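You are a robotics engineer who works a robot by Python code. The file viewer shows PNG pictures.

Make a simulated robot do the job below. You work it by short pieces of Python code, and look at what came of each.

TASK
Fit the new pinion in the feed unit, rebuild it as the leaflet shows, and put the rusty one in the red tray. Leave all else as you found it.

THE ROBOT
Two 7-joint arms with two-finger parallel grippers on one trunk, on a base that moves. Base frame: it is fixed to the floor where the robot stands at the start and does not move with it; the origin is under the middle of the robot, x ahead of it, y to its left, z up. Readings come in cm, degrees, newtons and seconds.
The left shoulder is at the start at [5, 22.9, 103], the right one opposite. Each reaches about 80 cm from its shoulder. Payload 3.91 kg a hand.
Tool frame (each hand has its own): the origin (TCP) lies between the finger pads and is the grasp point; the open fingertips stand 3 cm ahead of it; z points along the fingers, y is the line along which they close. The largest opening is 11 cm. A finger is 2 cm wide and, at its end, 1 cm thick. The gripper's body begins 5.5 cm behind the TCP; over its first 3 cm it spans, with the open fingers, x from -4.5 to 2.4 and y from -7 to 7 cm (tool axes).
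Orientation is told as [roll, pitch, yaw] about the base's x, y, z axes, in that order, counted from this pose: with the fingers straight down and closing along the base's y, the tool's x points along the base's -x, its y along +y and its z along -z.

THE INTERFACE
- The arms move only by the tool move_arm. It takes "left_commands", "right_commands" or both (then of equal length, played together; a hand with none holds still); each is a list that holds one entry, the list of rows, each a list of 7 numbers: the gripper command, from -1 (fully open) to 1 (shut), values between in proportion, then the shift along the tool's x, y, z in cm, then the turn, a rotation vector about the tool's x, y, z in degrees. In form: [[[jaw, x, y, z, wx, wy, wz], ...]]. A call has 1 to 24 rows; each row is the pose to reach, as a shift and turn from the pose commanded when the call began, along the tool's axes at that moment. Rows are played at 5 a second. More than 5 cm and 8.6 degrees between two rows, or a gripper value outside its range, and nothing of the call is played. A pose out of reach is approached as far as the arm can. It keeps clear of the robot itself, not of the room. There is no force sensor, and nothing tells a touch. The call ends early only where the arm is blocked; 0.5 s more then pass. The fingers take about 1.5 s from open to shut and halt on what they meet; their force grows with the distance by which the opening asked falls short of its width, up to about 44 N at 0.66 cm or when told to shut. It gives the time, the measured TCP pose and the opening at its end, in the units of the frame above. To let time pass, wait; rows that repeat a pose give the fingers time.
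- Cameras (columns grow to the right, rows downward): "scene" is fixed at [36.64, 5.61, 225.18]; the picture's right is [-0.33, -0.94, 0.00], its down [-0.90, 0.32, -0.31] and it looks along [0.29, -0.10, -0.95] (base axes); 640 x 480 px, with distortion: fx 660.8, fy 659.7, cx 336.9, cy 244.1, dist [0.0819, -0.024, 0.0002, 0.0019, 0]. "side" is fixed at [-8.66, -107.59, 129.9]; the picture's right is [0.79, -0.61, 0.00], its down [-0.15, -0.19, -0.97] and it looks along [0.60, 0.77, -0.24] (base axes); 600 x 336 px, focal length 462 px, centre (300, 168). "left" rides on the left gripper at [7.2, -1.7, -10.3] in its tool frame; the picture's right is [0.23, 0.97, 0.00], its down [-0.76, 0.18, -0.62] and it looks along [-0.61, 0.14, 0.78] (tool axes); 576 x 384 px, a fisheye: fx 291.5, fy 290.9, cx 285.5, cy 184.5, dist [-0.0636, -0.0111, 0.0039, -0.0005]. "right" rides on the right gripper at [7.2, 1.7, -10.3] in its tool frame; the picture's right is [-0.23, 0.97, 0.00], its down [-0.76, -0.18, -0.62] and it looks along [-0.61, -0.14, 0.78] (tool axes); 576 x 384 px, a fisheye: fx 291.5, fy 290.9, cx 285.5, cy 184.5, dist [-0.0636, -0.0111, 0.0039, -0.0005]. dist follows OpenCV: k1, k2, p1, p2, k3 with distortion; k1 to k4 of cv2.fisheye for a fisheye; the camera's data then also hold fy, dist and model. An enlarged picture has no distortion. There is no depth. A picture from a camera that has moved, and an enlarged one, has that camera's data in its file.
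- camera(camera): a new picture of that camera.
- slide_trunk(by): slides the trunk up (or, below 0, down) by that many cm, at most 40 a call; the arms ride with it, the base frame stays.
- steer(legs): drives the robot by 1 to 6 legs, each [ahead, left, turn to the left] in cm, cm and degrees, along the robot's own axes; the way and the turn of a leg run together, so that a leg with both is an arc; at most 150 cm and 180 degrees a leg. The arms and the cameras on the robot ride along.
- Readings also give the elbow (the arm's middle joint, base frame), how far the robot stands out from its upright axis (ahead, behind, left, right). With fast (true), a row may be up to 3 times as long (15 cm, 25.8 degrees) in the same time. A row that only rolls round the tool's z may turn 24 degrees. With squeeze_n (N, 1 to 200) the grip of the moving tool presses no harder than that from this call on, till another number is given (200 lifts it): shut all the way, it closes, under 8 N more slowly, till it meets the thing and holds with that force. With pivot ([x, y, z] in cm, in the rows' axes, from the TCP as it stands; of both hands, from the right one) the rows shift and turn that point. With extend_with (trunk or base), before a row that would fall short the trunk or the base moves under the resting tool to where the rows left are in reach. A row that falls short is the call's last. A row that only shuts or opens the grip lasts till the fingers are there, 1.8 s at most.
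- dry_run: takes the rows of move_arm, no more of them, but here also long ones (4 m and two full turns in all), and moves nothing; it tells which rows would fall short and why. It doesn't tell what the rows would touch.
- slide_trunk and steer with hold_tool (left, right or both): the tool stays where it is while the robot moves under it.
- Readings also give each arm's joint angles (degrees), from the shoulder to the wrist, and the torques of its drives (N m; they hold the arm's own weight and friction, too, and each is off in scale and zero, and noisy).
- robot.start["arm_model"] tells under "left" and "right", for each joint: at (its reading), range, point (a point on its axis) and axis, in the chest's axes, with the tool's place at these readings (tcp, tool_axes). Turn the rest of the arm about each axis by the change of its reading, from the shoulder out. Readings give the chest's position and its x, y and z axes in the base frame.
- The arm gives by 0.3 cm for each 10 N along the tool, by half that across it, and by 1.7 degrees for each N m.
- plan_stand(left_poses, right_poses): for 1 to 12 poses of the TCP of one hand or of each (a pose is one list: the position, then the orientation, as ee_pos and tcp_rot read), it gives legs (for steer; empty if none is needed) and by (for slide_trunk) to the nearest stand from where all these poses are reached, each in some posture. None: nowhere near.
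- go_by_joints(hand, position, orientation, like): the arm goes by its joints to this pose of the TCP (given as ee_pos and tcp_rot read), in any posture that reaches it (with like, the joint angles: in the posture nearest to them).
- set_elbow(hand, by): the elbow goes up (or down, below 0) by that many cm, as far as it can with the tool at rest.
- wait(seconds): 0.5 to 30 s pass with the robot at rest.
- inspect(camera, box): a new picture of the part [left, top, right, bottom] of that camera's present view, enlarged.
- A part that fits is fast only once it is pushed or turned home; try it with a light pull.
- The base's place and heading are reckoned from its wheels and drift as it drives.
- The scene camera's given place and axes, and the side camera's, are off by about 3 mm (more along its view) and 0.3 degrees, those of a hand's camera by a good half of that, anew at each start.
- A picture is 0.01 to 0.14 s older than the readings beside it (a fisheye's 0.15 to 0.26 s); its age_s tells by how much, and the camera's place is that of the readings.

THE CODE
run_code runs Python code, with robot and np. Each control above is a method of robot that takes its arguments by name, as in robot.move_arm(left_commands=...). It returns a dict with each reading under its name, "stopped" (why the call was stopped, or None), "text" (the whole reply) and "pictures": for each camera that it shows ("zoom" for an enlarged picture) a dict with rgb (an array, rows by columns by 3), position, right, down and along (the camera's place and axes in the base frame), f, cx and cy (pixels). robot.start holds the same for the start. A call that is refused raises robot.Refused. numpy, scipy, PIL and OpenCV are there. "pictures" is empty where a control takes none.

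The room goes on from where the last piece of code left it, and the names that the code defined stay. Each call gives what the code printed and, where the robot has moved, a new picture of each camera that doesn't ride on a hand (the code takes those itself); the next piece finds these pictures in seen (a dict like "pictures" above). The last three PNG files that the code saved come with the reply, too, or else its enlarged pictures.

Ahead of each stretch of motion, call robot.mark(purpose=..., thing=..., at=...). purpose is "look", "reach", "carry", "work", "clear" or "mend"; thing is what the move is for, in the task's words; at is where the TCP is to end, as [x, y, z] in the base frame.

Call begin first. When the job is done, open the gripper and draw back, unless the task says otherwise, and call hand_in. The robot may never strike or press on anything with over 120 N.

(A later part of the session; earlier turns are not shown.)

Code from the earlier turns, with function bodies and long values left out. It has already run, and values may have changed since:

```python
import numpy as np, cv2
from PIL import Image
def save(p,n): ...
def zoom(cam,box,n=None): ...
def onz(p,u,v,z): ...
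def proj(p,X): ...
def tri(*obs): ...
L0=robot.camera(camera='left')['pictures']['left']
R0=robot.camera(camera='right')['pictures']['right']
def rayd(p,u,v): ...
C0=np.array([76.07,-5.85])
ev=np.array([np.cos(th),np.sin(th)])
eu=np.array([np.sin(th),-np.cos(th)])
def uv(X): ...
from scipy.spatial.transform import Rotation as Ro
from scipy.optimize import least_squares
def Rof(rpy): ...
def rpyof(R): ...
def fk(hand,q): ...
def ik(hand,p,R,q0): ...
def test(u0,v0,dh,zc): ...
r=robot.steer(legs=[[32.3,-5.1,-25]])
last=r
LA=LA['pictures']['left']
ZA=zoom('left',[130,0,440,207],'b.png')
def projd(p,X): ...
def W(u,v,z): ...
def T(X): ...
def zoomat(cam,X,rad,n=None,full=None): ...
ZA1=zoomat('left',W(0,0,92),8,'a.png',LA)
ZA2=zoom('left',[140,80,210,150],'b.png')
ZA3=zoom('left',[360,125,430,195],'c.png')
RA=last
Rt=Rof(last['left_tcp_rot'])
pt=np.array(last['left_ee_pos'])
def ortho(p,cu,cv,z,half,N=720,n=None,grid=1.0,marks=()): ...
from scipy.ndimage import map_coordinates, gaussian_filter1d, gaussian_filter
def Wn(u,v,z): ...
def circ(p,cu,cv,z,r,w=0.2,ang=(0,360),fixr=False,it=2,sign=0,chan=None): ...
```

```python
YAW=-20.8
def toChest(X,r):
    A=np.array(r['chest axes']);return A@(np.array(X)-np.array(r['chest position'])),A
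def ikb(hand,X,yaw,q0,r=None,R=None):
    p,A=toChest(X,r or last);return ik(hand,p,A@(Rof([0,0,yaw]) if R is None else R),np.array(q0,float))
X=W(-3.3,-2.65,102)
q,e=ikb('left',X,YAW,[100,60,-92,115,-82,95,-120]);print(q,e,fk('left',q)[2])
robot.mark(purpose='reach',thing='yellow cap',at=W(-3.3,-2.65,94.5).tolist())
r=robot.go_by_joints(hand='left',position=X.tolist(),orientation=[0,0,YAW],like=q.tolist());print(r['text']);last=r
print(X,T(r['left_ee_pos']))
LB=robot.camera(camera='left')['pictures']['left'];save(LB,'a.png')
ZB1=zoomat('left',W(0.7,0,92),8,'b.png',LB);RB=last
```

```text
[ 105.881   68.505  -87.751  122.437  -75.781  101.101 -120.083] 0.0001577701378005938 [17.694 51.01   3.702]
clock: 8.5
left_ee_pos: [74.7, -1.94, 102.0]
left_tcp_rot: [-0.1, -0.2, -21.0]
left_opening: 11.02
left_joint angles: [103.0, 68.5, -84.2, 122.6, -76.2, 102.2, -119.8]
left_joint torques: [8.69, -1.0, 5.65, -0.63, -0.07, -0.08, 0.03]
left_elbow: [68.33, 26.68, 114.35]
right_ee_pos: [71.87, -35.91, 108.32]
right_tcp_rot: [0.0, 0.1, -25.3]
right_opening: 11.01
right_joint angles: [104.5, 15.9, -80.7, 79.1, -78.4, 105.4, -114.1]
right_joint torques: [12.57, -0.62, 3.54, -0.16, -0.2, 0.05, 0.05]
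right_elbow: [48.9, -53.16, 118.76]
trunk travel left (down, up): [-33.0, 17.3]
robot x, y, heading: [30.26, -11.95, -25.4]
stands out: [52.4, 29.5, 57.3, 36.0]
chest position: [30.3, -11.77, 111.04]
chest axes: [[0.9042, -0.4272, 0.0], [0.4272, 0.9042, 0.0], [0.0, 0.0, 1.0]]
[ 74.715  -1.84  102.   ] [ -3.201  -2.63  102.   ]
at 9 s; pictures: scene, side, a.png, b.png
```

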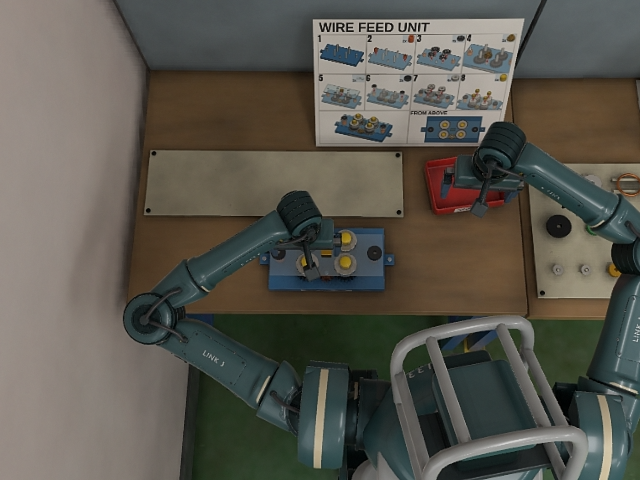

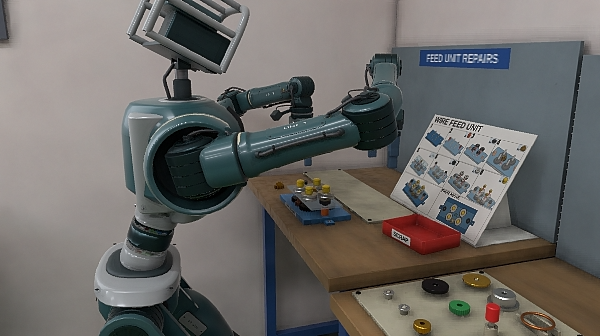

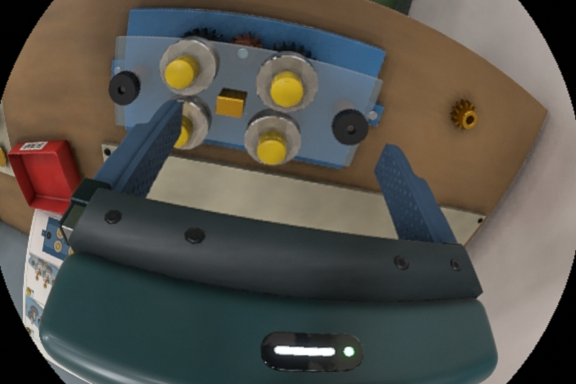

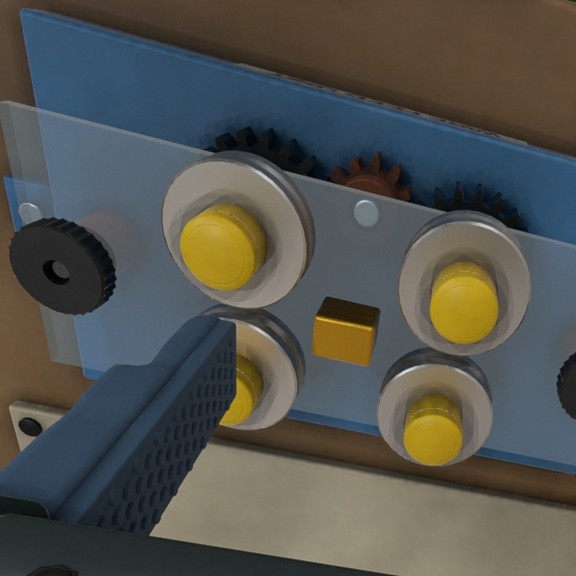

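```python
ZB={}
AX={'FL':(-3.32,-2.62),'FR':(4.65,-2.72),'BL':(-3.28,2.65),'BR':(4.7,2.55)}
for k,(u,v) in AX.items(): ZB[k]=zoomat('left',W(u,v,91.5),3.2,None,LB)
ZB['nL']=zoomat('left',W(-9.6,0.1,91),3,None,LB);ZB['nR']=zoomat('left',W(10.9,-0.1,91),3,None,LB)
ZB['blk']=zoomat('left',W(0.7,-2,90),4.5,None,LB);ZB['new']=zoomat('left',W(-24.4,-3,86),4,None,LB)
for z in (90.7,91.0,91.3):
    print(z)
    for k,(u,v) in AX.items():
        print(k,circ(ZA1,u,v,z,2.37,w=.25,ang=(-10,190)),circ(ZB[k],u,v,z,2.37,w=.25,ang=(-10,190)) if k!='BR' else '')
a=ortho(ZB['FL'],-3.3,-2.6,91.0,3,N=500,grid=.5);b=ortho(ZB['FL'],-3.3,-2.6,92.75,3,N=500,grid=.5)
Image.fromarray(np.hstack([a,b])).save('a.png')
a=ortho(ZA1,-3.3,-2.6,91.0,3,N=500,grid=.5);b=ortho(ZA1,-3.3,-2.6,92.75,3,N=500,grid=.5)
Image.fromarray(np.hstack([a,b])).save('b.png')
```

```text
90.7
FL [-3.425 -2.486  2.347  0.004] [-3.318 -2.593  2.363  0.005]
FR [ 4.685 -2.587  2.346  0.005] [ 4.851 -2.713  2.366  0.004]
BL [-3.339  2.804  2.404  0.009] [-3.239  2.744  2.436  0.004]
BR [4.753 2.762 2.345 0.01 ] 
91.0
FL [-3.384 -2.588  2.324  0.005] [-3.295 -2.693  2.33   0.004]
FR [ 4.645 -2.687  2.322  0.005] [ 4.76  -2.812  2.334  0.003]
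BL [-3.3    2.647  2.382  0.009] [-3.217  2.569  2.403  0.004]
BR [4.712 2.608 2.322 0.009] 
91.3
FL [-3.343 -2.69   2.3    0.004] [-3.273 -2.793  2.297  0.003]
FR [ 4.604 -2.787  2.298  0.004] [ 4.67  -2.911  2.301  0.003]
BL [-3.264  2.488  2.362  0.007] [-3.195  2.395  2.368  0.003]
BR [4.671 2.454 2.298 0.009]
at 9 s; pictures: a.png, b.png
```

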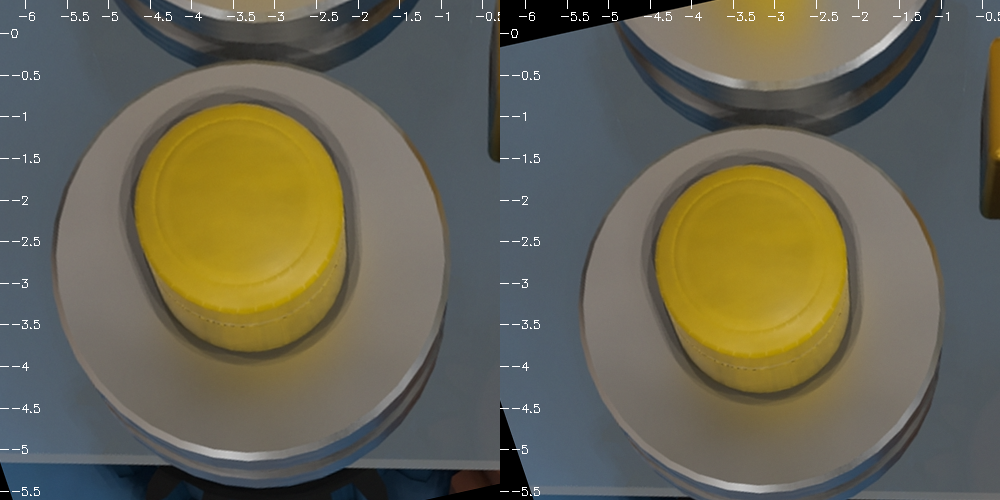

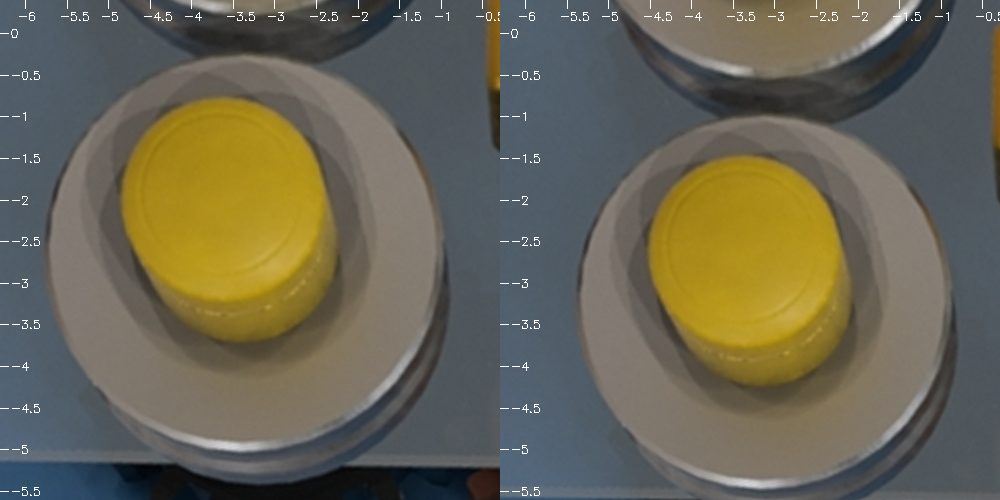

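```python
def camT(p,r,hand='left'):
    Rt=Rof(r[hand+'_tcp_rot']);pt=np.array(r[hand+'_ee_pos'])
    return Rt.T@(p['position']-pt),Rt.T@np.c_[p['right'],p['down'],p['along']]
cs=[camT(L0,robot.start),camT(LA,RA),camT(LB,RB)]
for c in cs: print(c[0],Ro.from_matrix(c[1]).as_rotvec(degrees=True))
CAM={'left':[np.mean([c[0] for c in cs],0),Ro.from_matrix([c[1] for c in cs]).mean().as_matrix()]}
c=camT(R0,robot.start,'right');CAM['right']=[c[0],Ro.from_matrix(c[1]).as_matrix()]
# commanded state: table coords u,v,z, yaw relative to the unit, opening
CMD={'left':np.array([-3.3,-2.65,102,0,11.]),'right':np.r_[T(last['right_ee_pos']),-25.3-YAW,11.]}
def pose(s): return W(*s[:3]),Rof([0,0,YAW+s[3]])
def withpose(p,s=None,hand='left'):
    s=CMD[hand] if s is None else s
    P_,R_=pose(s);q=dict(p);Rc=R_@CAM[hand][1]
    q['position']=P_+R_@CAM[hand][0];q['right'],q['down'],q['along']=Rc.T;q['cmd']=np.array(s);q['hand']=hand
    return q
LOG=[]
def mkrows(hand,S):
    s0=CMD[hand];p0,R0_=pose(s0);out=[]
    for s in S:
        d=R0_.T@(W(*s[:3])-p0)
        out.append([float(np.clip(1-2*s[4]/11,-1,1)),*map(float,d),0.,0.,float(-(s[3]-s0[3]))])
    return out
def meas(r,hand='left'):
    return np.r_[T(r[hand+'_ee_pos']),(r[hand+'_tcp_rot'][2]-YAW-CMD[hand][3]+180)%360-180+CMD[hand][3],r[hand+'_opening']]
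def play(left=None,right=None,quiet=False,**kw):
    global last
    S={h:[np.array(s,float) for s in x] for h,x in (('left',left),('right',right)) if x is not None}
    n=max(len(x) for x in S.values())
    for h in S: S[h]+= [S[h][-1]]*(n-len(S[h]))
    r=robot.move_arm(**{h+'_commands':[mkrows(h,x)] for h,x in S.items()},**kw);last=r
    for h,x in S.items():
        CMD[h]=x[-1].copy();m=meas(r,h);LOG.append((h,CMD[h].copy(),m,r[h+'_tcp_rot'],r[h+'_joint angles'],r[h+'_joint torques']))
        if not quiet: print('t%.1f'%r['clock'],h,'cmd',CMD[h].round(2),'err',(m-CMD[h])[:4].round(2),'rp',r[h+'_tcp_rot'][:2],'open',m[4],'tq',r[h+'_joint torques'],'j7',r[h+'_joint angles'][6])
    if r['stopped']: print('STOPPED',r['stopped'],r['text']); raise RuntimeError('stopped')
    return r
def dry(hand,S): return robot.dry_run(**{hand+'_commands':[mkrows(hand,S)]})['text']
def line(a,b,n,ease=True):
    a=np.array(a,float);b=np.array(b,float);t=np.arange(1,n+1)/n
    if ease: t=0.5*t+0.5*(t*t*(3-2*t))
    return [a+(b-a)*x for x in t]
def st(s=None,hand='left',**k):
    s=(CMD[hand] if s is None else np.array(s,float)).copy()
    for n,x in k.items():
        if n=='dz': s[2]+=x
        else: s['u v z yaw w'.split().index(n)]=x
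    return s
for k,(u,v) in AX.items():
    if k!='BR': print(k,circ(withpose(ZB[k]),u,v,91.1,2.32,w=.15,ang=(-10,190)))
p=withpose(ZB['FL'])
for z in (92.6,92.8): print(z,circ(p,-3.35,-2.7,z,1.15,w=.15,ang=(-10,190)))
```

```text
[  7.12   -1.768 -10.247] [-32.627 -25.689  73.805]
[  7.15   -1.698 -10.28 ] [-32.635 -25.742  73.729]
[  7.142  -1.66  -10.332] [-32.466 -25.727  73.712]
FL [-3.386 -2.773  2.316  0.003]
FR [ 4.61  -2.873  2.312  0.002]
BL [-3.324  2.447  2.385  0.003]
92.6 [-3.392 -2.722  1.16   0.002]
92.8 [-3.375 -2.794  1.149  0.002]
at 9 s; pictures: none, as the robot has not moved
```

```python
CAM['left'][0]=np.array([7.17,-1.7,-10.3])
robot.mark(purpose='reach',thing='yellow cap',at=W(-3.37,-2.75,94.45).tolist())
S=line(CMD['left'],[-3.37,-2.75,94.45,0,3.6],7)
for i,s in enumerate(S): s[4]=max(3.6,11-1.6*(i+1))
play(S)
PICS=[]
def snap(X,rad,n=None,hand='left'):
    p=withpose(zoomat(hand,W(*X),rad,n),hand=hand);p['reading']=meas(last,hand);PICS.append(p);return p
p=snap((-3.37,-2.75,92.2),3.2,'a.png')
for z in (92.6,92.8): print(z,circ(p,-3.35,-2.7,z,1.15,w=.2,ang=(-10,190)))
print(circ(p,-3.35,-2.7,91.1,2.32,w=.15,ang=(40,140),fixr=True))
ortho(p,-3.37,-2.75,92.7,3,N=600,grid=.5,n='b.png',marks=[(-3.37,-2.75,1.15)])
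D=zoom('side',[290,160,345,210],'c.png')
```

```text
t10.3 left cmd [-3.37 -2.75 94.45  0.    3.6 ] err [-0.12  0.07 -0.02 -0.2 ] rp [-0.1, -0.2] open 3.59 tq [8.7, 0.28, 5.63, 0.24, -0.03, -0.07, 0.05] j7 -120.4
92.6 [-3.308 -2.889  1.126  0.021]
92.8 [-3.332 -2.599  1.119  0.043]
[-3.356 -2.803  2.32   0.019]
at 10 s; pictures: scene, side, a.png, b.png, c.png
```

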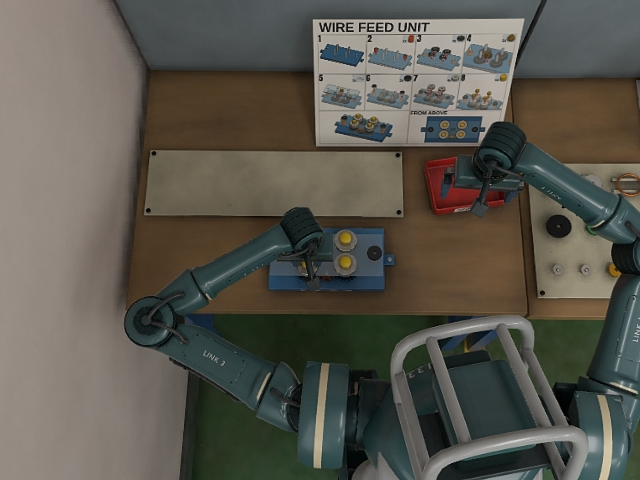

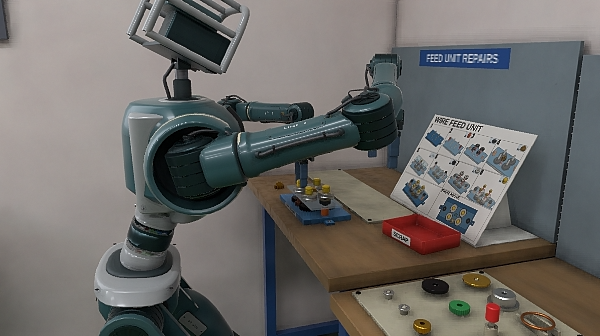

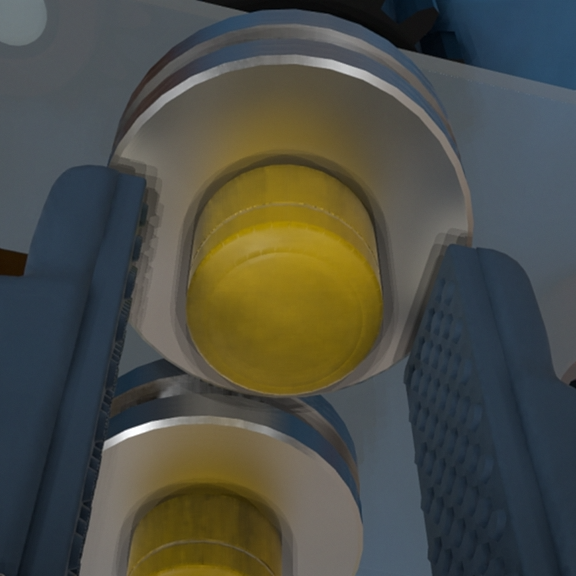

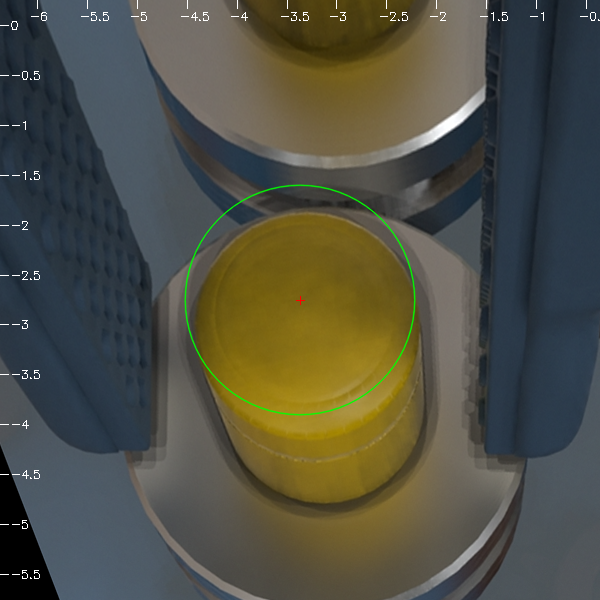

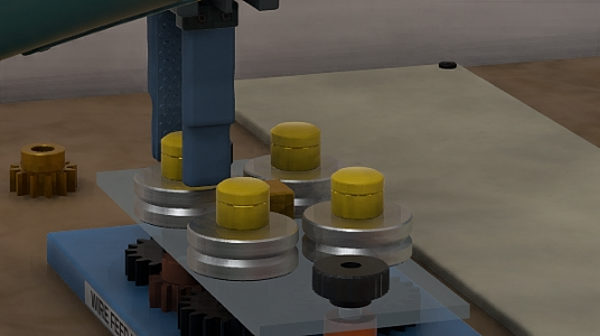

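```python
PC=p
PC2=snap((0.7,0,91),8,None)
PCb=snap((-3.3,2.5,91),3.2,None)
PCr=snap((4.6,-2.8,91),3.2,None)
PCn=snap((-9.6,0,91),3.,None)
a=ortho(PC,-3.3,-2.75,91.0,3,N=500,grid=.5);b=ortho(PCr,4.6,-2.85,91.0,3,N=500,grid=.5)
Image.fromarray(np.hstack([a,b])).save('a.png')
a=ortho(withpose(ZB['FL'],[-3.3,-2.65,102,0,11]),-3.3,-2.75,91.0,3,N=500,grid=.5);b=ortho(withpose(ZB['FR'],[-3.3,-2.65,102,0,11]),4.6,-2.85,91.0,3,N=500,grid=.5)
Image.fromarray(np.hstack([a,b])).save('b.png')
save(PC2,'c.png')
```

```text
at 10 s; pictures: a.png, b.png, c.png
```

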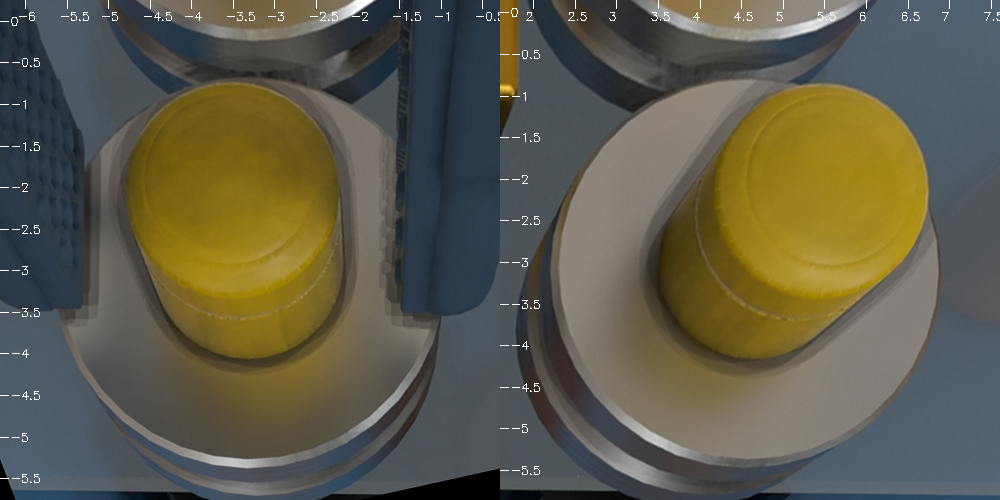

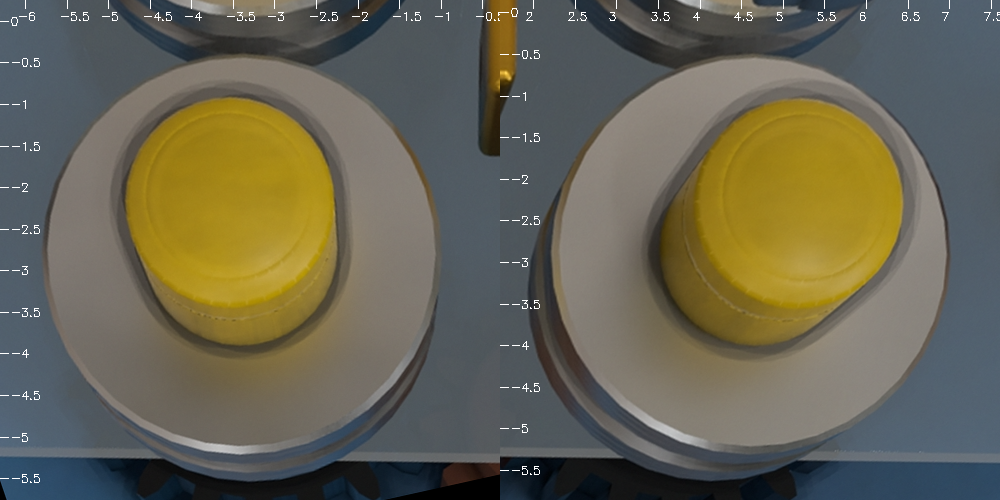

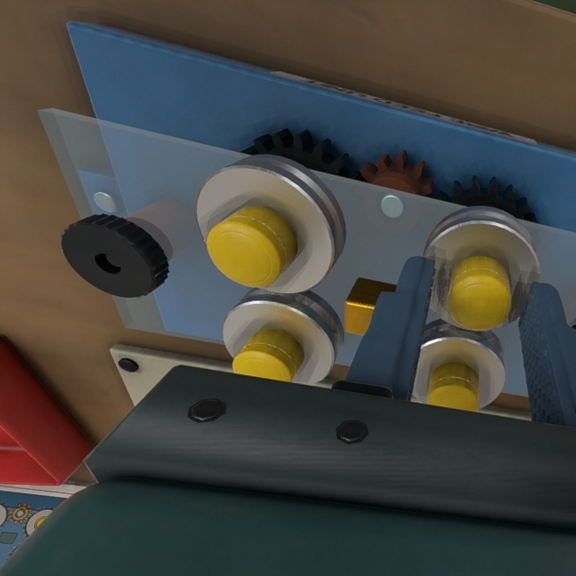

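```python
rr=robot.camera(camera='left');print(rr.keys(),rr['text'])
f=rr['pictures']['left'];print(f['age_s'],camT(f,last))
praw=zoomat('left',W(-3.37,-2.75,92.2),3.2,None,f)
print(praw['position'],PC['position'],np.abs(praw['rgb'].astype(int)-PC['rgb']).mean())
print(np.array(praw['along'])*100,PC['along']*100,np.array(praw['right'])*100,PC['right']*100)
def rollers(p,u,v,z,arcs):
    return [circ(p,u,v,z,2.3,w=.12,ang=a,it=3) for a in arcs]
for nm,p in (('own',praw),('cmd',withpose(praw))):
    print(nm,circ(p,-3.31,-3.0,91.,2.27,w=.08,ang=(200,340),sign=1))
prr=zoomat('left',W(4.6,-2.8,91),3.2,None,f)
for nm,p in (('own',prr),('cmd',withpose(prr))):
    print(nm,circ(p,4.61,-3.05,91.,2.27,w=.1,ang=(90,360)))
q=last['left_joint angles'];t,R_,_=fk('left',q);A=np.array(last['chest axes']);print(T(A.T@t+last['chest position']),rpyof(A.T@R_),meas(last))
q=RB['left_joint angles'];t,R_,_=fk('left',q);A=np.array(RB['chest axes']);print(T(A.T@t+RB['chest position']),rpyof(A.T@R_),meas(RB))
```

```text
dict_keys(['stopped', 'text', 'taken', 'pictures']) taken
0.182 (array([  7.124,  -1.792, -10.352]), array([[ 0.227, -0.763, -0.605],
       [ 0.974,  0.177,  0.142],
       [-0.001, -0.621,  0.784]]))
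[ 67.43  -0.74 104.76] [ 67.339  -0.783 104.75 ] 0.9630101835776749
[ 61.75  -8.64 -78.18] [ 61.794  -8.155 -78.198] [13.69 99.05 -0.13] [13.265 99.116  0.146]
own [-3.316 -2.887  2.282  0.002]
cmd [-3.308 -2.984  2.279  0.003]
own [ 4.598 -3.004  2.289  0.002]
cmd [ 4.588 -3.078  2.281  0.003]
[-3.4   -2.741 94.535] [ -0.066  -0.04  -20.901] [-3.491 -2.683 94.43  -0.2    3.59 ]
[ -3.259  -2.683 102.095] [ -0.088  -0.156 -20.925] [ -3.201  -2.63  102.     -0.2    11.02 ]
at 10 s; pictures: 059_zoom.png, 060_zoom.png
```

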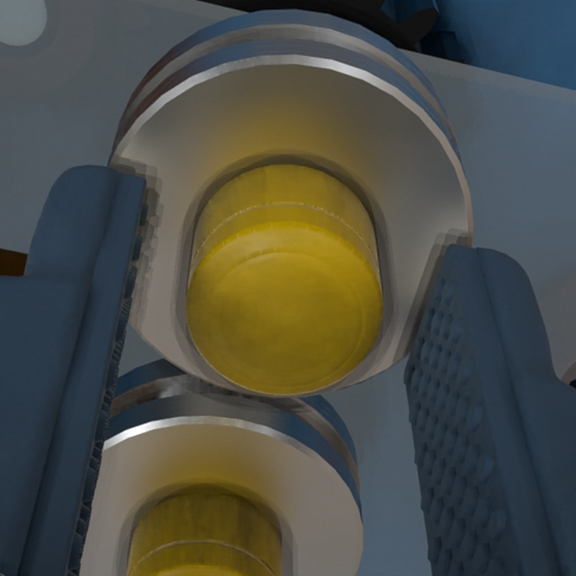

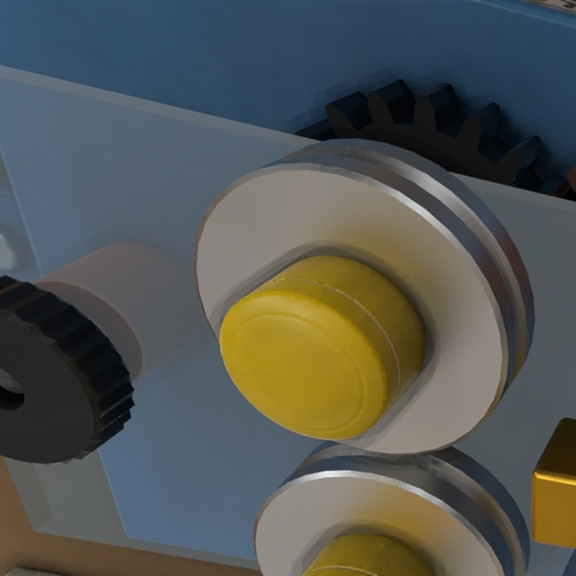

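```python
print(PC['age_s'],praw['age_s'])
r=robot.wait(seconds=0.5);last=r;print(r['clock'],meas(r),r['left_tcp_rot'])
f=robot.camera(camera='left')['pictures']['left'];print(f['position'],f['age_s'])
praw=zoomat('left',W(-3.37,-2.75,92.2),3.2,'a.png',f)
prr=zoomat('left',W(4.6,-2.8,91),3.2,None,f)
for nm,p in (('own',praw),('cmd',withpose(praw))):
    print(nm,circ(p,-3.31,-2.95,91.,2.29,w=.1,ang=(200,340),sign=1))
for nm,p in (('own',prr),('cmd',withpose(prr))):
    print(nm,circ(p,4.61,-3.0,91.,2.29,w=.1,ang=(90,360)))
```

```text
0.182 0.182
10.8 [-3.481 -2.68  94.48  -0.2    3.59 ] [-0.1, -0.2, -21.0]
[ 67.42  -0.74 104.8 ] 0.192
own [-3.291 -2.995  2.32   0.007]
cmd [-3.351 -2.79   2.333  0.002]
own [ 4.688 -2.88   2.365  0.011]
cmd [ 4.652 -2.955  2.37   0.01 ]
at 11 s; pictures: scene, side, a.png
```

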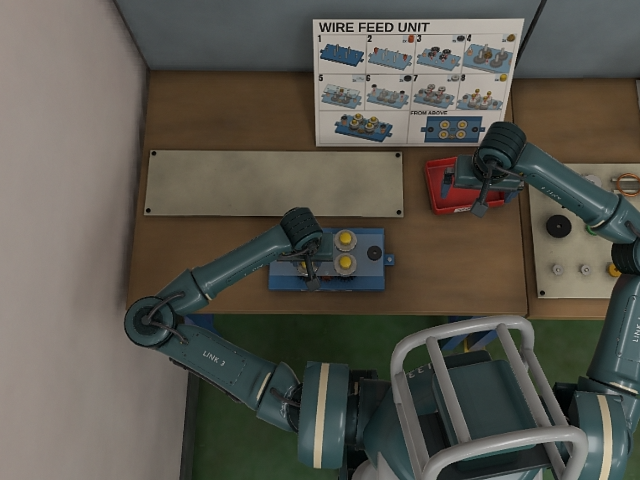

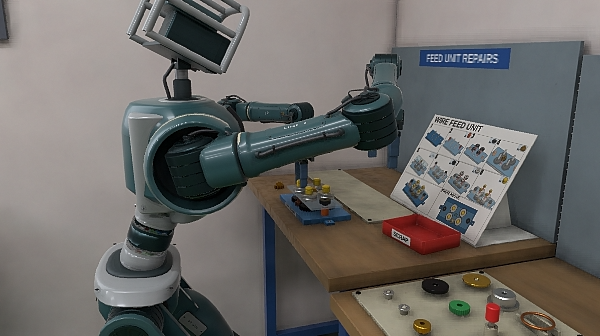

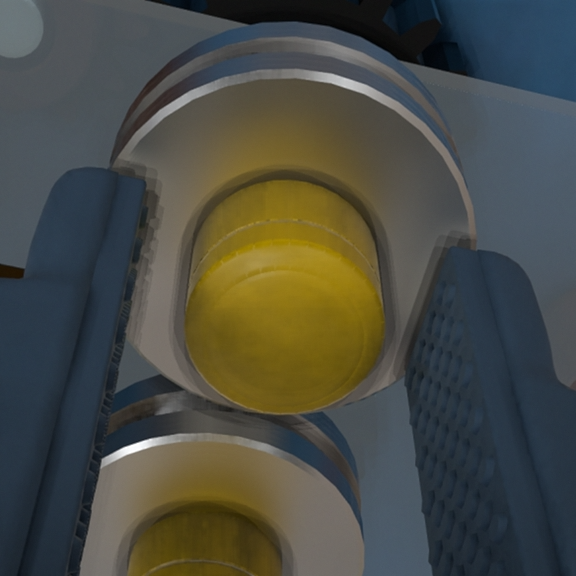

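```python
robot.mark(purpose='work',thing='yellow cap',at=W(-3.37,-2.75,95.0).tolist())
play([st(w=0)])
play(line(CMD['left'],st(dz=0.6),3,False))
D=zoom('side',[290,160,345,210],'c.png')
p=snap((-3.37,-2.75,92.2),3.2,'a.png')
```

```text
t11.6 left cmd [-3.37 -2.75 94.45  0.    0.  ] err [ 0.01 -0.01 -0.03 -0.2 ] rp [-0.1, -0.2] open 2.19 tq [8.25, -0.24, 5.45, -0.07, -0.03, 0.1, 0.0] j7 -120.3
t12.5 left cmd [-3.37 -2.75 95.05  0.    0.  ] err [ 0.06  0.03  0.16 -0.2 ] rp [-0.1, -0.3] open 2.15 tq [8.47, -0.92, 5.42, -0.54, 0.06, 0.04, -0.02] j7 -120.3
at 13 s; pictures: scene, side, c.png, a.png
```

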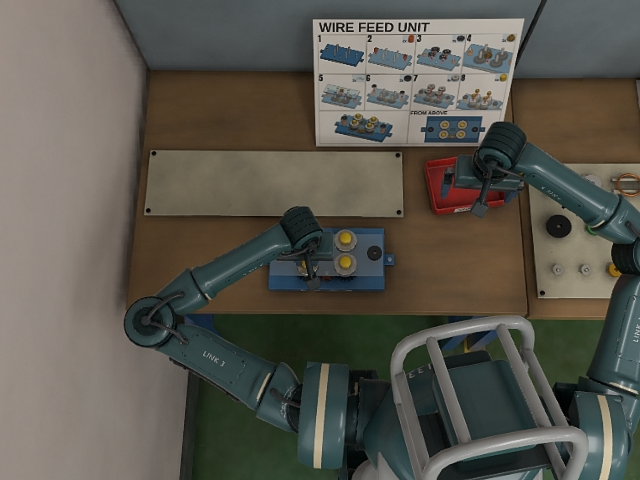

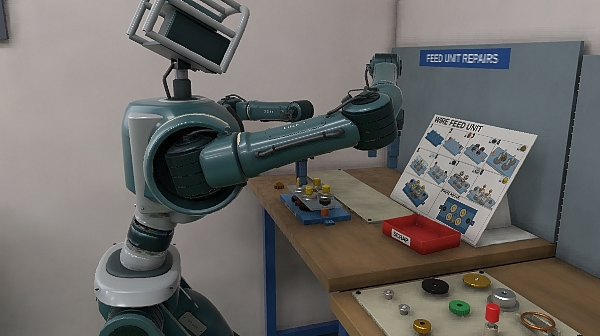

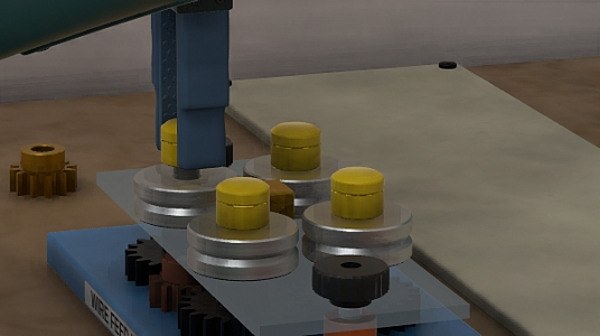

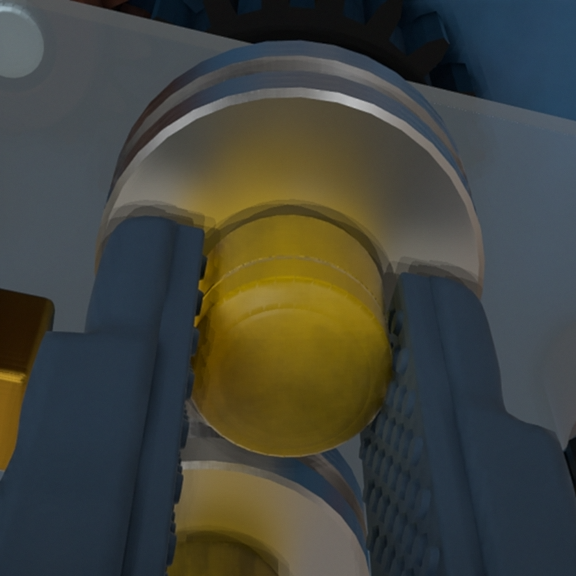

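```python
D4=zoom('side',[335,200,395,232],'a.png')
print({k:v for k,v in D4.items() if k!='rgb'})
pB=withpose(LB,[-3.3,-2.65,102,0,11])
ortho(LA,-12,10,85.35,33,N=900,grid=5,n='b.png')
D5=zoom('side',[318,205,356,226],'c.png')
```

```text
{'position': array([  -8.66, -107.59,  129.9 ]), 'right': array([ 0.79 , -0.614,  0.   ]), 'down': array([-0.146, -0.188, -0.971]), 'along': array([ 0.596,  0.767, -0.239]), 'f': 4615.8, 'cx': -350.0, 'cy': -312.0, 'age_s': 0.082}
at 13 s; pictures: a.png, b.png, c.png
```

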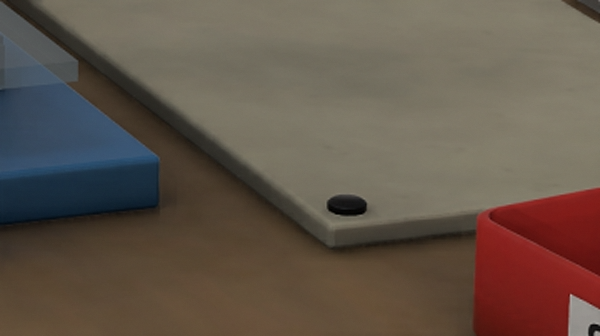

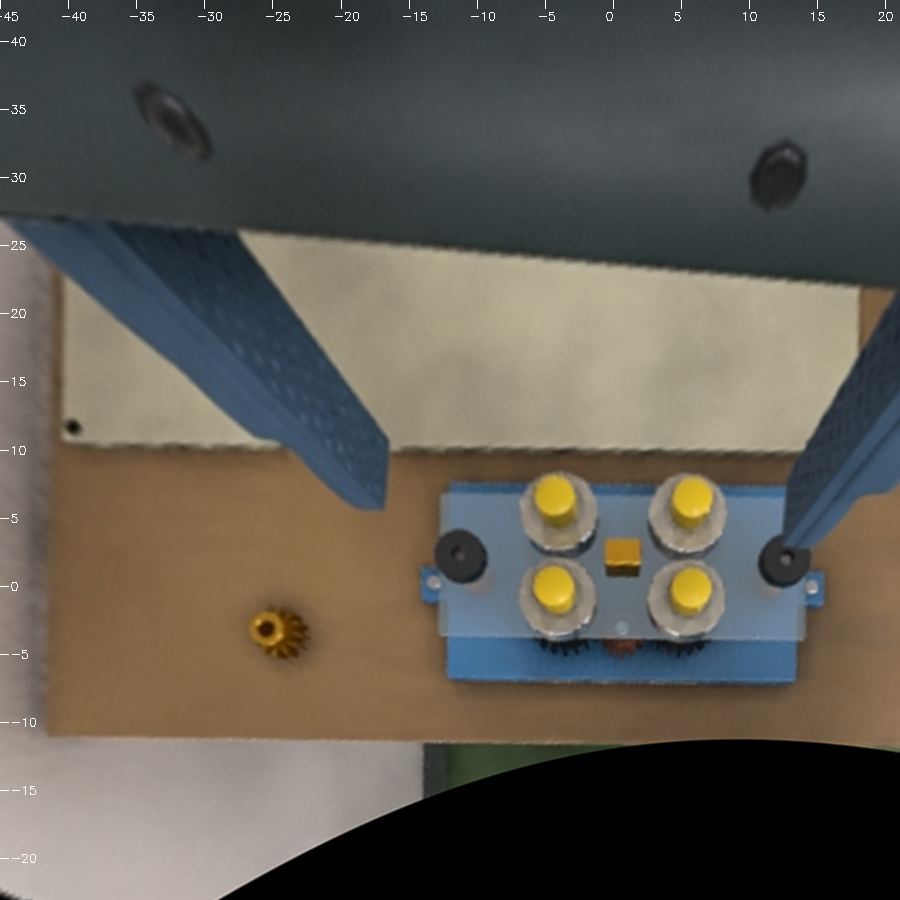

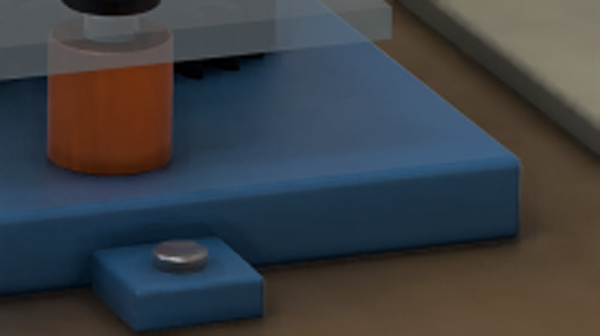

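```python
def path(wps,blend=3.0,v0=0.7,v1=0.35,vmax=4.5,acc=0.9,start=None,hand='left'):
    Pw=[np.array(CMD[hand] if start is None else start,float)]+[np.array(w,float) for w in wps]
    bl=[blend]*len(Pw) if np.isscalar(blend) else [0]+list(blend)+[0]
    dist=lambda a,b:max(np.linalg.norm((a-b)[:3]),abs((a-b)[3])*vmax/8.2,1e-6)
    pts=[Pw[0]]
    for i in range(1,len(Pw)-1):
        a,b,c=Pw[i-1:i+2];la,lc=dist(a,b),dist(b,c)
        ra=min(bl[i],la*(0.5 if i>1 else 1));rc=min(bl[i],lc*(0.5 if i<len(Pw)-2 else 1))
        p0=b+(a-b)*ra/la;p1=b+(c-b)*rc/lc
        pts+=list(np.linspace(pts[-1],p0,40)[1:])
        pts+=[(1-t)**2*p0+2*t*(1-t)*b+t*t*p1 for t in np.linspace(0,1,40)[1:]]
    pts+=list(np.linspace(pts[-1],Pw[-1],60)[1:]);pts=np.array(pts)
    ds=np.array([dist(a,b) for a,b in zip(pts[:-1],pts[1:])]);s=np.r_[0,np.cumsum(ds)];sm=(s[1:]+s[:-1])/2
    v=np.minimum(vmax,np.minimum(np.sqrt(v0**2+2*acc*sm),np.sqrt(v1**2+2*acc*0.6*(s[-1]-sm))))
    t=np.r_[0,np.cumsum(ds/v)];n=int(np.ceil(t[-1]))
    tt=np.arange(1,n+1)*t[-1]/n
    return list(np.stack([np.interp(tt,t,pts[:,k]) for k in range(5)],1))
def toMat(b,zc,blend=(1.6,4,2.5),frac=0.5,hand='left',**k):
    a=CMD[hand];b=np.array(b,float);m=a+(b-a)*frac
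    return path([st(a,z=zc),st(m,z=zc+0.3),st(b,dz=4),b],blend=blend,hand=hand,**k)
MATZ=85.6
CAPM={'FL':(-5.5,20.3),'BL':(-1,20.3),'BR':(3.5,20.3),'FR':(8,20.3)}
CAPG={'FL':np.array([-3.37,-2.75,94.45])}
S=toMat([*CAPM['FL'],88.87,0,0],98.3)
print(np.array(S).round(2));print(dry('left',S))
robot.mark(purpose='carry',thing='yellow cap',at=W(*S[-1][:3]).tolist())
play(S)
def sidez(X,rad,n=None): 
    p=robot.start['pictures']['side'];c=projd(p,W(*X)+np.array([0,0,0]))[0];h=p['f']*rad/np.linalg.norm(W(*X)-p['position'])
    return zoom('side',[int(c[0]-h*1.78),int(c[1]-h),int(c[0]+h*1.78),int(c[1]+h)],n)
sidez((-5.5,20.3,87),5,'a.png');p=snap((-5.5,20.3,86.6),3.2,'b.png')
```

```text
[[-3.37 -2.75 96.09  0.    0.  ]
 [-3.4  -2.41 97.84  0.    0.  ]
 [-3.63  0.04 98.37  0.    0.  ]
 [-3.94  3.41 98.46  0.    0.  ]
 [-4.31  7.45 98.35  0.    0.  ]
 [-4.65 11.13 97.37  0.    0.  ]
 [-4.93 14.16 95.92  0.    0.  ]
 [-5.17 16.75 94.63  0.    0.  ]
 [-5.37 18.88 93.48  0.    0.  ]
 [-5.48 20.04 91.92  0.    0.  ]
 [-5.5  20.3  90.46  0.    0.  ]
 [-5.5  20.3  89.43  0.    0.  ]
 [-5.5  20.3  88.87  0.    0.  ]]
every row is in reach
t15.4 left cmd [-5.5  20.3  88.87  0.    0.  ] err [-0.03  0.1   0.08 -0.1 ] rp [-0.1, -0.3] open 2.15 tq [14.43, 0.0, 4.94, 0.39, -0.03, -0.06, 0.02] j7 -154.1
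at 15 s; pictures: scene, side, a.png, b.png
```

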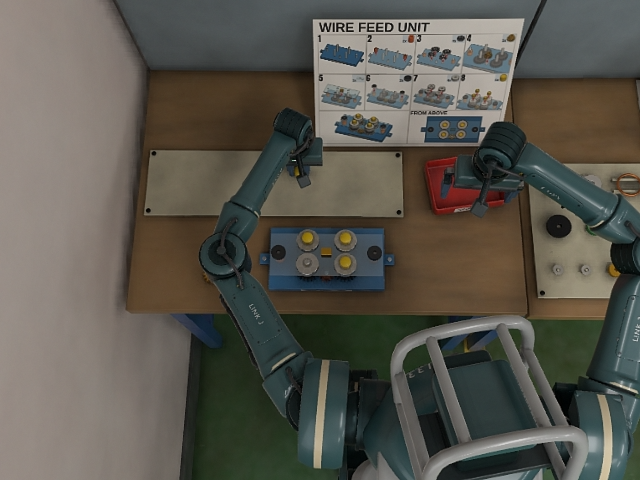

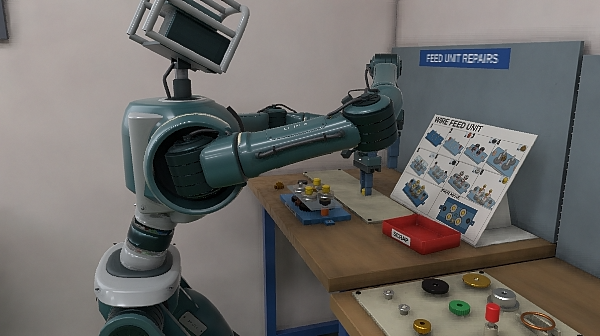

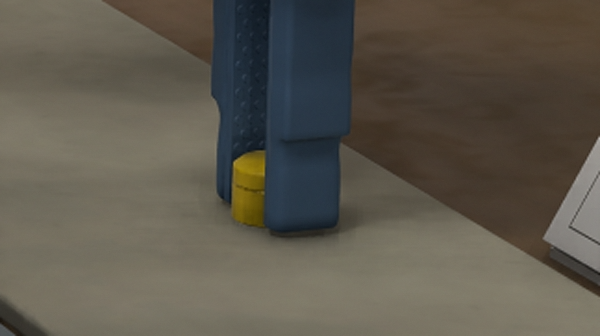

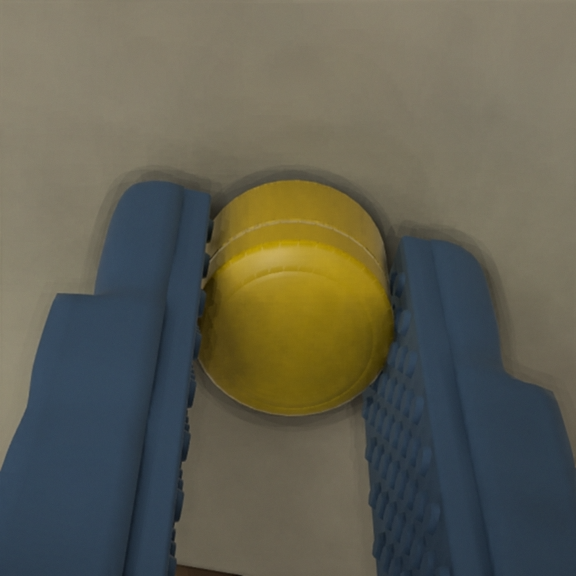

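```python
YEL=(0.5,0.5,-1.0)
def capfit(p,u,v,zb):
    a=circ(p,u,v,zb,1.15,w=.22,ang=(215,325),fixr=True,sign=-1,chan=YEL,it=3)
    b=circ(p,u,v,zb+1.55,1.15,w=.22,ang=(35,145),fixr=True,sign=-1,chan=YEL,it=3)
    return np.r_[a[:2],b[:2],a[3],b[3]]
print('held',capfit(p,-5.5,20.3,85.52))
print('on axle',capfit(withpose(praw,[-3.37,-2.75,94.45,0,0]),-3.37,-2.75,91.1))
robot.mark(purpose='clear',thing='yellow cap',at=W(-5.5,20.3,93).tolist())
play([st(w=3.6)])
p=snap((-5.5,20.3,86.6),3.2,'a.png');print('free',capfit(p,-5.5,20.3,85.52))
def toUnit(b,zc,blend=(2.5,4,1.6),frac=0.5,hand='left',up=4,**k):
    a=CMD[hand];b=np.array(b,float);m=a+(b-a)*frac;m[4]=b[4]
    return path([st(a,dz=up),st(m,z=zc+0.3),st(b,z=zc),b],blend=blend,hand=hand,**k)
AXC={'FL':(-3.36,-2.78),'FR':(4.64,-2.88),'BL':(-3.30,2.47),'BR':(4.70,2.37)}
S=toUnit([*AXC['BL'],94.45,0,3.6],98.3)
robot.mark(purpose='reach',thing='yellow cap',at=W(*S[-1][:3]).tolist())
play(S)
p=snap((*AXC['BL'],92.2),3.2,'b.png');print(capfit(p,*AXC['BL'],91.1))
```

```text
held [-5.496 20.25  -5.492 20.264  0.002  0.003]
on axle [-3.353 -2.784 -3.355 -2.753  0.002  0.003]
t16.0 left cmd [-5.5  20.3  88.87  0.    3.6 ] err [-0.05  0.05 -0.12 -0.1 ] rp [0.0, -0.2] open 3.56 tq [15.14, -0.04, 5.61, 0.12, -0.03, -0.12, -0.01] j7 -153.9
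free [-5.527 20.391 -5.526 20.439  0.003  0.003]
t18.8 left cmd [-3.3   2.47 94.45  0.    3.6 ] err [-0.02  0.09  0.07 -0.1 ] rp [-0.1, -0.3] open 3.55 tq [9.8, -0.44, 5.94, -0.16, -0.05, -0.08, -0.05] j7 -125.6
[-3.273  2.483 -3.267  2.447  0.002  0.003]
at 19 s; pictures: scene, side, a.png, b.png
```

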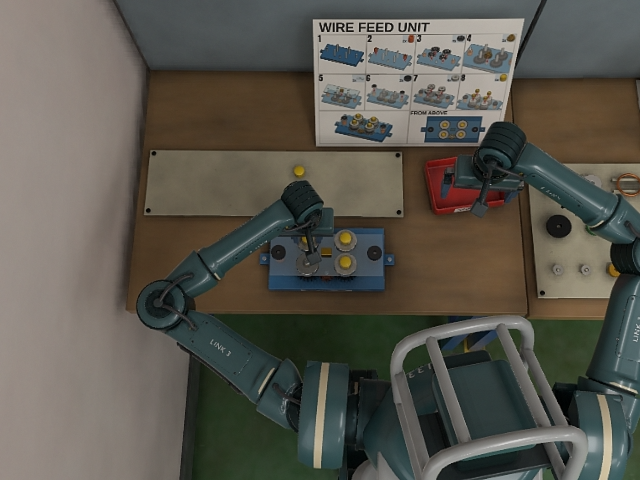

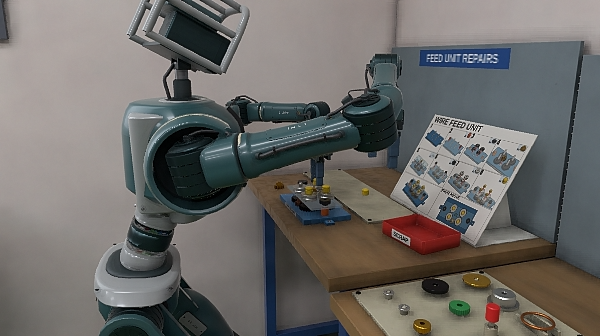

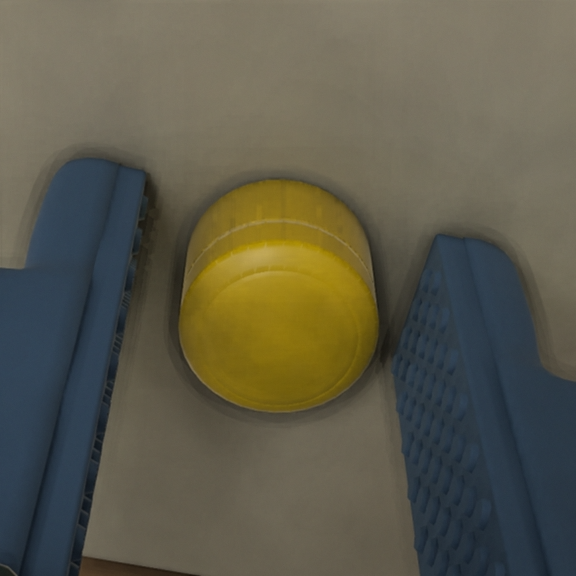

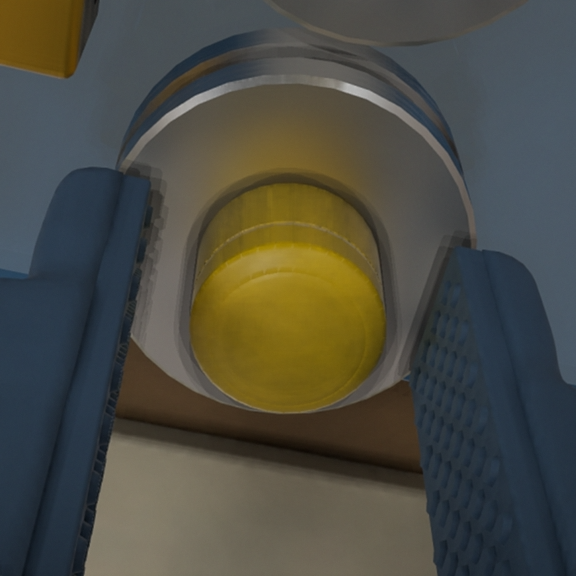

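```python
def rolfit(p,u,v,z=91.05): return circ(p,u,v,z,2.33,w=.3,ang=(215,325),sign=1,fixr=True,it=3)
print(rolfit(p,*AXC['BL']))
CAPG['BL']=CMD['left'][:3].copy()
robot.mark(purpose='work',thing='yellow cap',at=W(*AXC['BL'],94.65).tolist())
play([st(w=0)])
p=snap((*AXC['BL'],92.2),3.2);s0=CMD['left'].copy();print(capfit(p,*AXC['BL'],91.1),rolfit(p,*AXC['BL']))
play([st(dz=0.2)]*4)
p=withpose(snap((*AXC['BL'],92.2),3.2,'a.png'),s0);print(capfit(p,*AXC['BL'],91.1),rolfit(p,*AXC['BL']))
```

```text
[-3.265  2.479  2.33   0.004]
t19.6 left cmd [-3.3   2.47 94.45  0.    0.  ] err [-0.    0.1   0.07 -0.1 ] rp [-0.1, -0.3] open 2.18 tq [10.15, -0.02, 5.94, 0.17, 0.0, 0.02, 0.0] j7 -125.6
[-3.296  2.518 -3.293  2.53   0.002  0.003] [-3.289  2.497  2.33   0.004]
t20.5 left cmd [-3.3   2.47 94.65  0.    0.  ] err [-0.01  0.11 -0.13 -0.2 ] rp [0.0, -0.1] open 2.17 tq [11.93, 0.02, 7.49, -0.73, -0.41, -0.23, 0.01] j7 -125.6
[-3.296  2.518 -3.293  2.53   0.002  0.003] [-3.288  2.496  2.33   0.003]
at 21 s; pictures: scene, side, a.png
```

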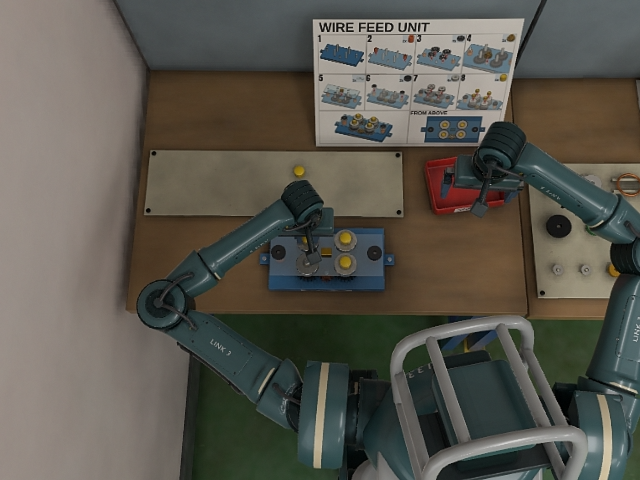

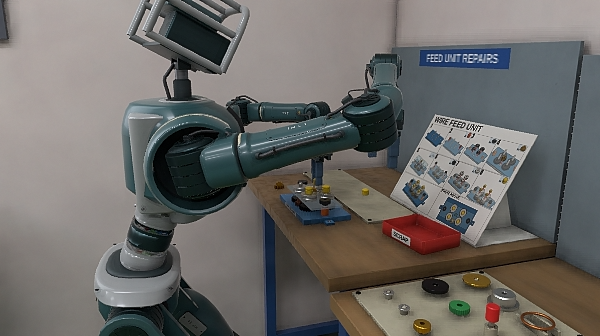

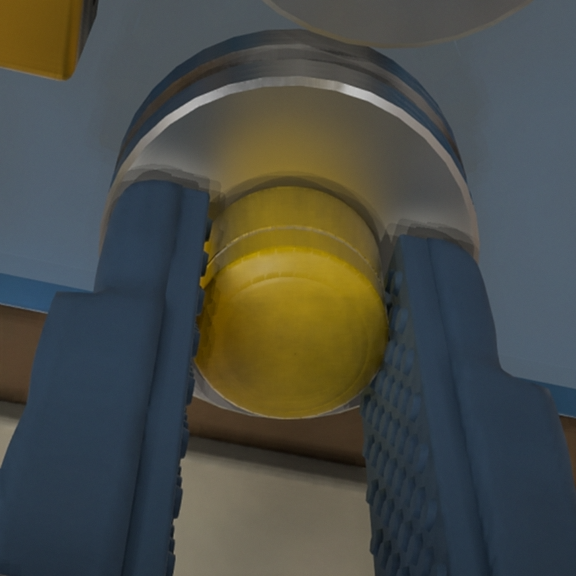

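```python
CAPZ=89.05;FIT={}
def capOff(k,nxt=None):
    S=toMat([*CAPM[k],CAPZ,0,0],98.3,v0=0.45,acc=0.8)
    robot.mark(purpose='carry',thing='yellow cap',at=W(*S[-1][:3]).tolist())
    play(S)
    p=snap((*CAPM[k],86.8),3.2);print(' held',capfit(p,*CAPM[k],CAPZ-3.35)-np.r_[CAPM[k],CAPM[k],0,0])
    robot.mark(purpose='clear',thing='yellow cap',at=W(*CAPM[k],93).tolist())
    play([st(w=3.6)])
    p=snap((*CAPM[k],86.8),3.2,'a.png');print(' free',capfit(p,*CAPM[k],CAPZ-3.35)-np.r_[CAPM[k],CAPM[k],0,0])
def capReach(k):
    S=toUnit([*AXC[k],94.45,0,3.6],98.3)
    robot.mark(purpose='reach',thing='yellow cap',at=W(*S[-1][:3]).tolist())
    play(S);CAPG[k]=CMD['left'][:3].copy()
    p=snap((*AXC[k],92.2),3.2,'b.png');print(' at',k,capfit(p,*AXC[k],91.1),rolfit(p,*AXC[k]))
capOff('BL');capReach('BR')
```

```text
t23.4 left cmd [-1.   20.3  89.05  0.    0.  ] err [ 0.01 -0.02 -0.08 -0.1 ] rp [0.0, -0.3] open 2.17 tq [15.98, 0.33, 5.48, 0.18, 0.01, -0.04, -0.01] j7 -148.6
 held [0.004 0.049 0.006 0.059 0.    0.003]
t23.9 left cmd [-1.   20.3  89.05  0.    3.6 ] err [ 0.01 -0.02 -0.08 -0.1 ] rp [0.0, -0.3] open 3.62 tq [16.18, 0.51, 5.53, 0.5, 0.0, -0.01, 0.0] j7 -148.6
 free [-0.014  0.048 -0.013  0.044  0.001  0.003]
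t26.7 left cmd [ 4.7   2.37 94.45  0.    3.6 ] err [-0.05  0.07 -0.02 -0.1 ] rp [0.1, 0.1] open 3.62 tq [11.75, -0.07, 6.09, 0.03, -0.03, -0.06, 0.0] j7 -113.6
 at BR [4.786 2.29  4.789 2.266 0.002 0.003] [4.792 2.283 2.33  0.004]
at 27 s; pictures: scene, side, a.png, b.png
```

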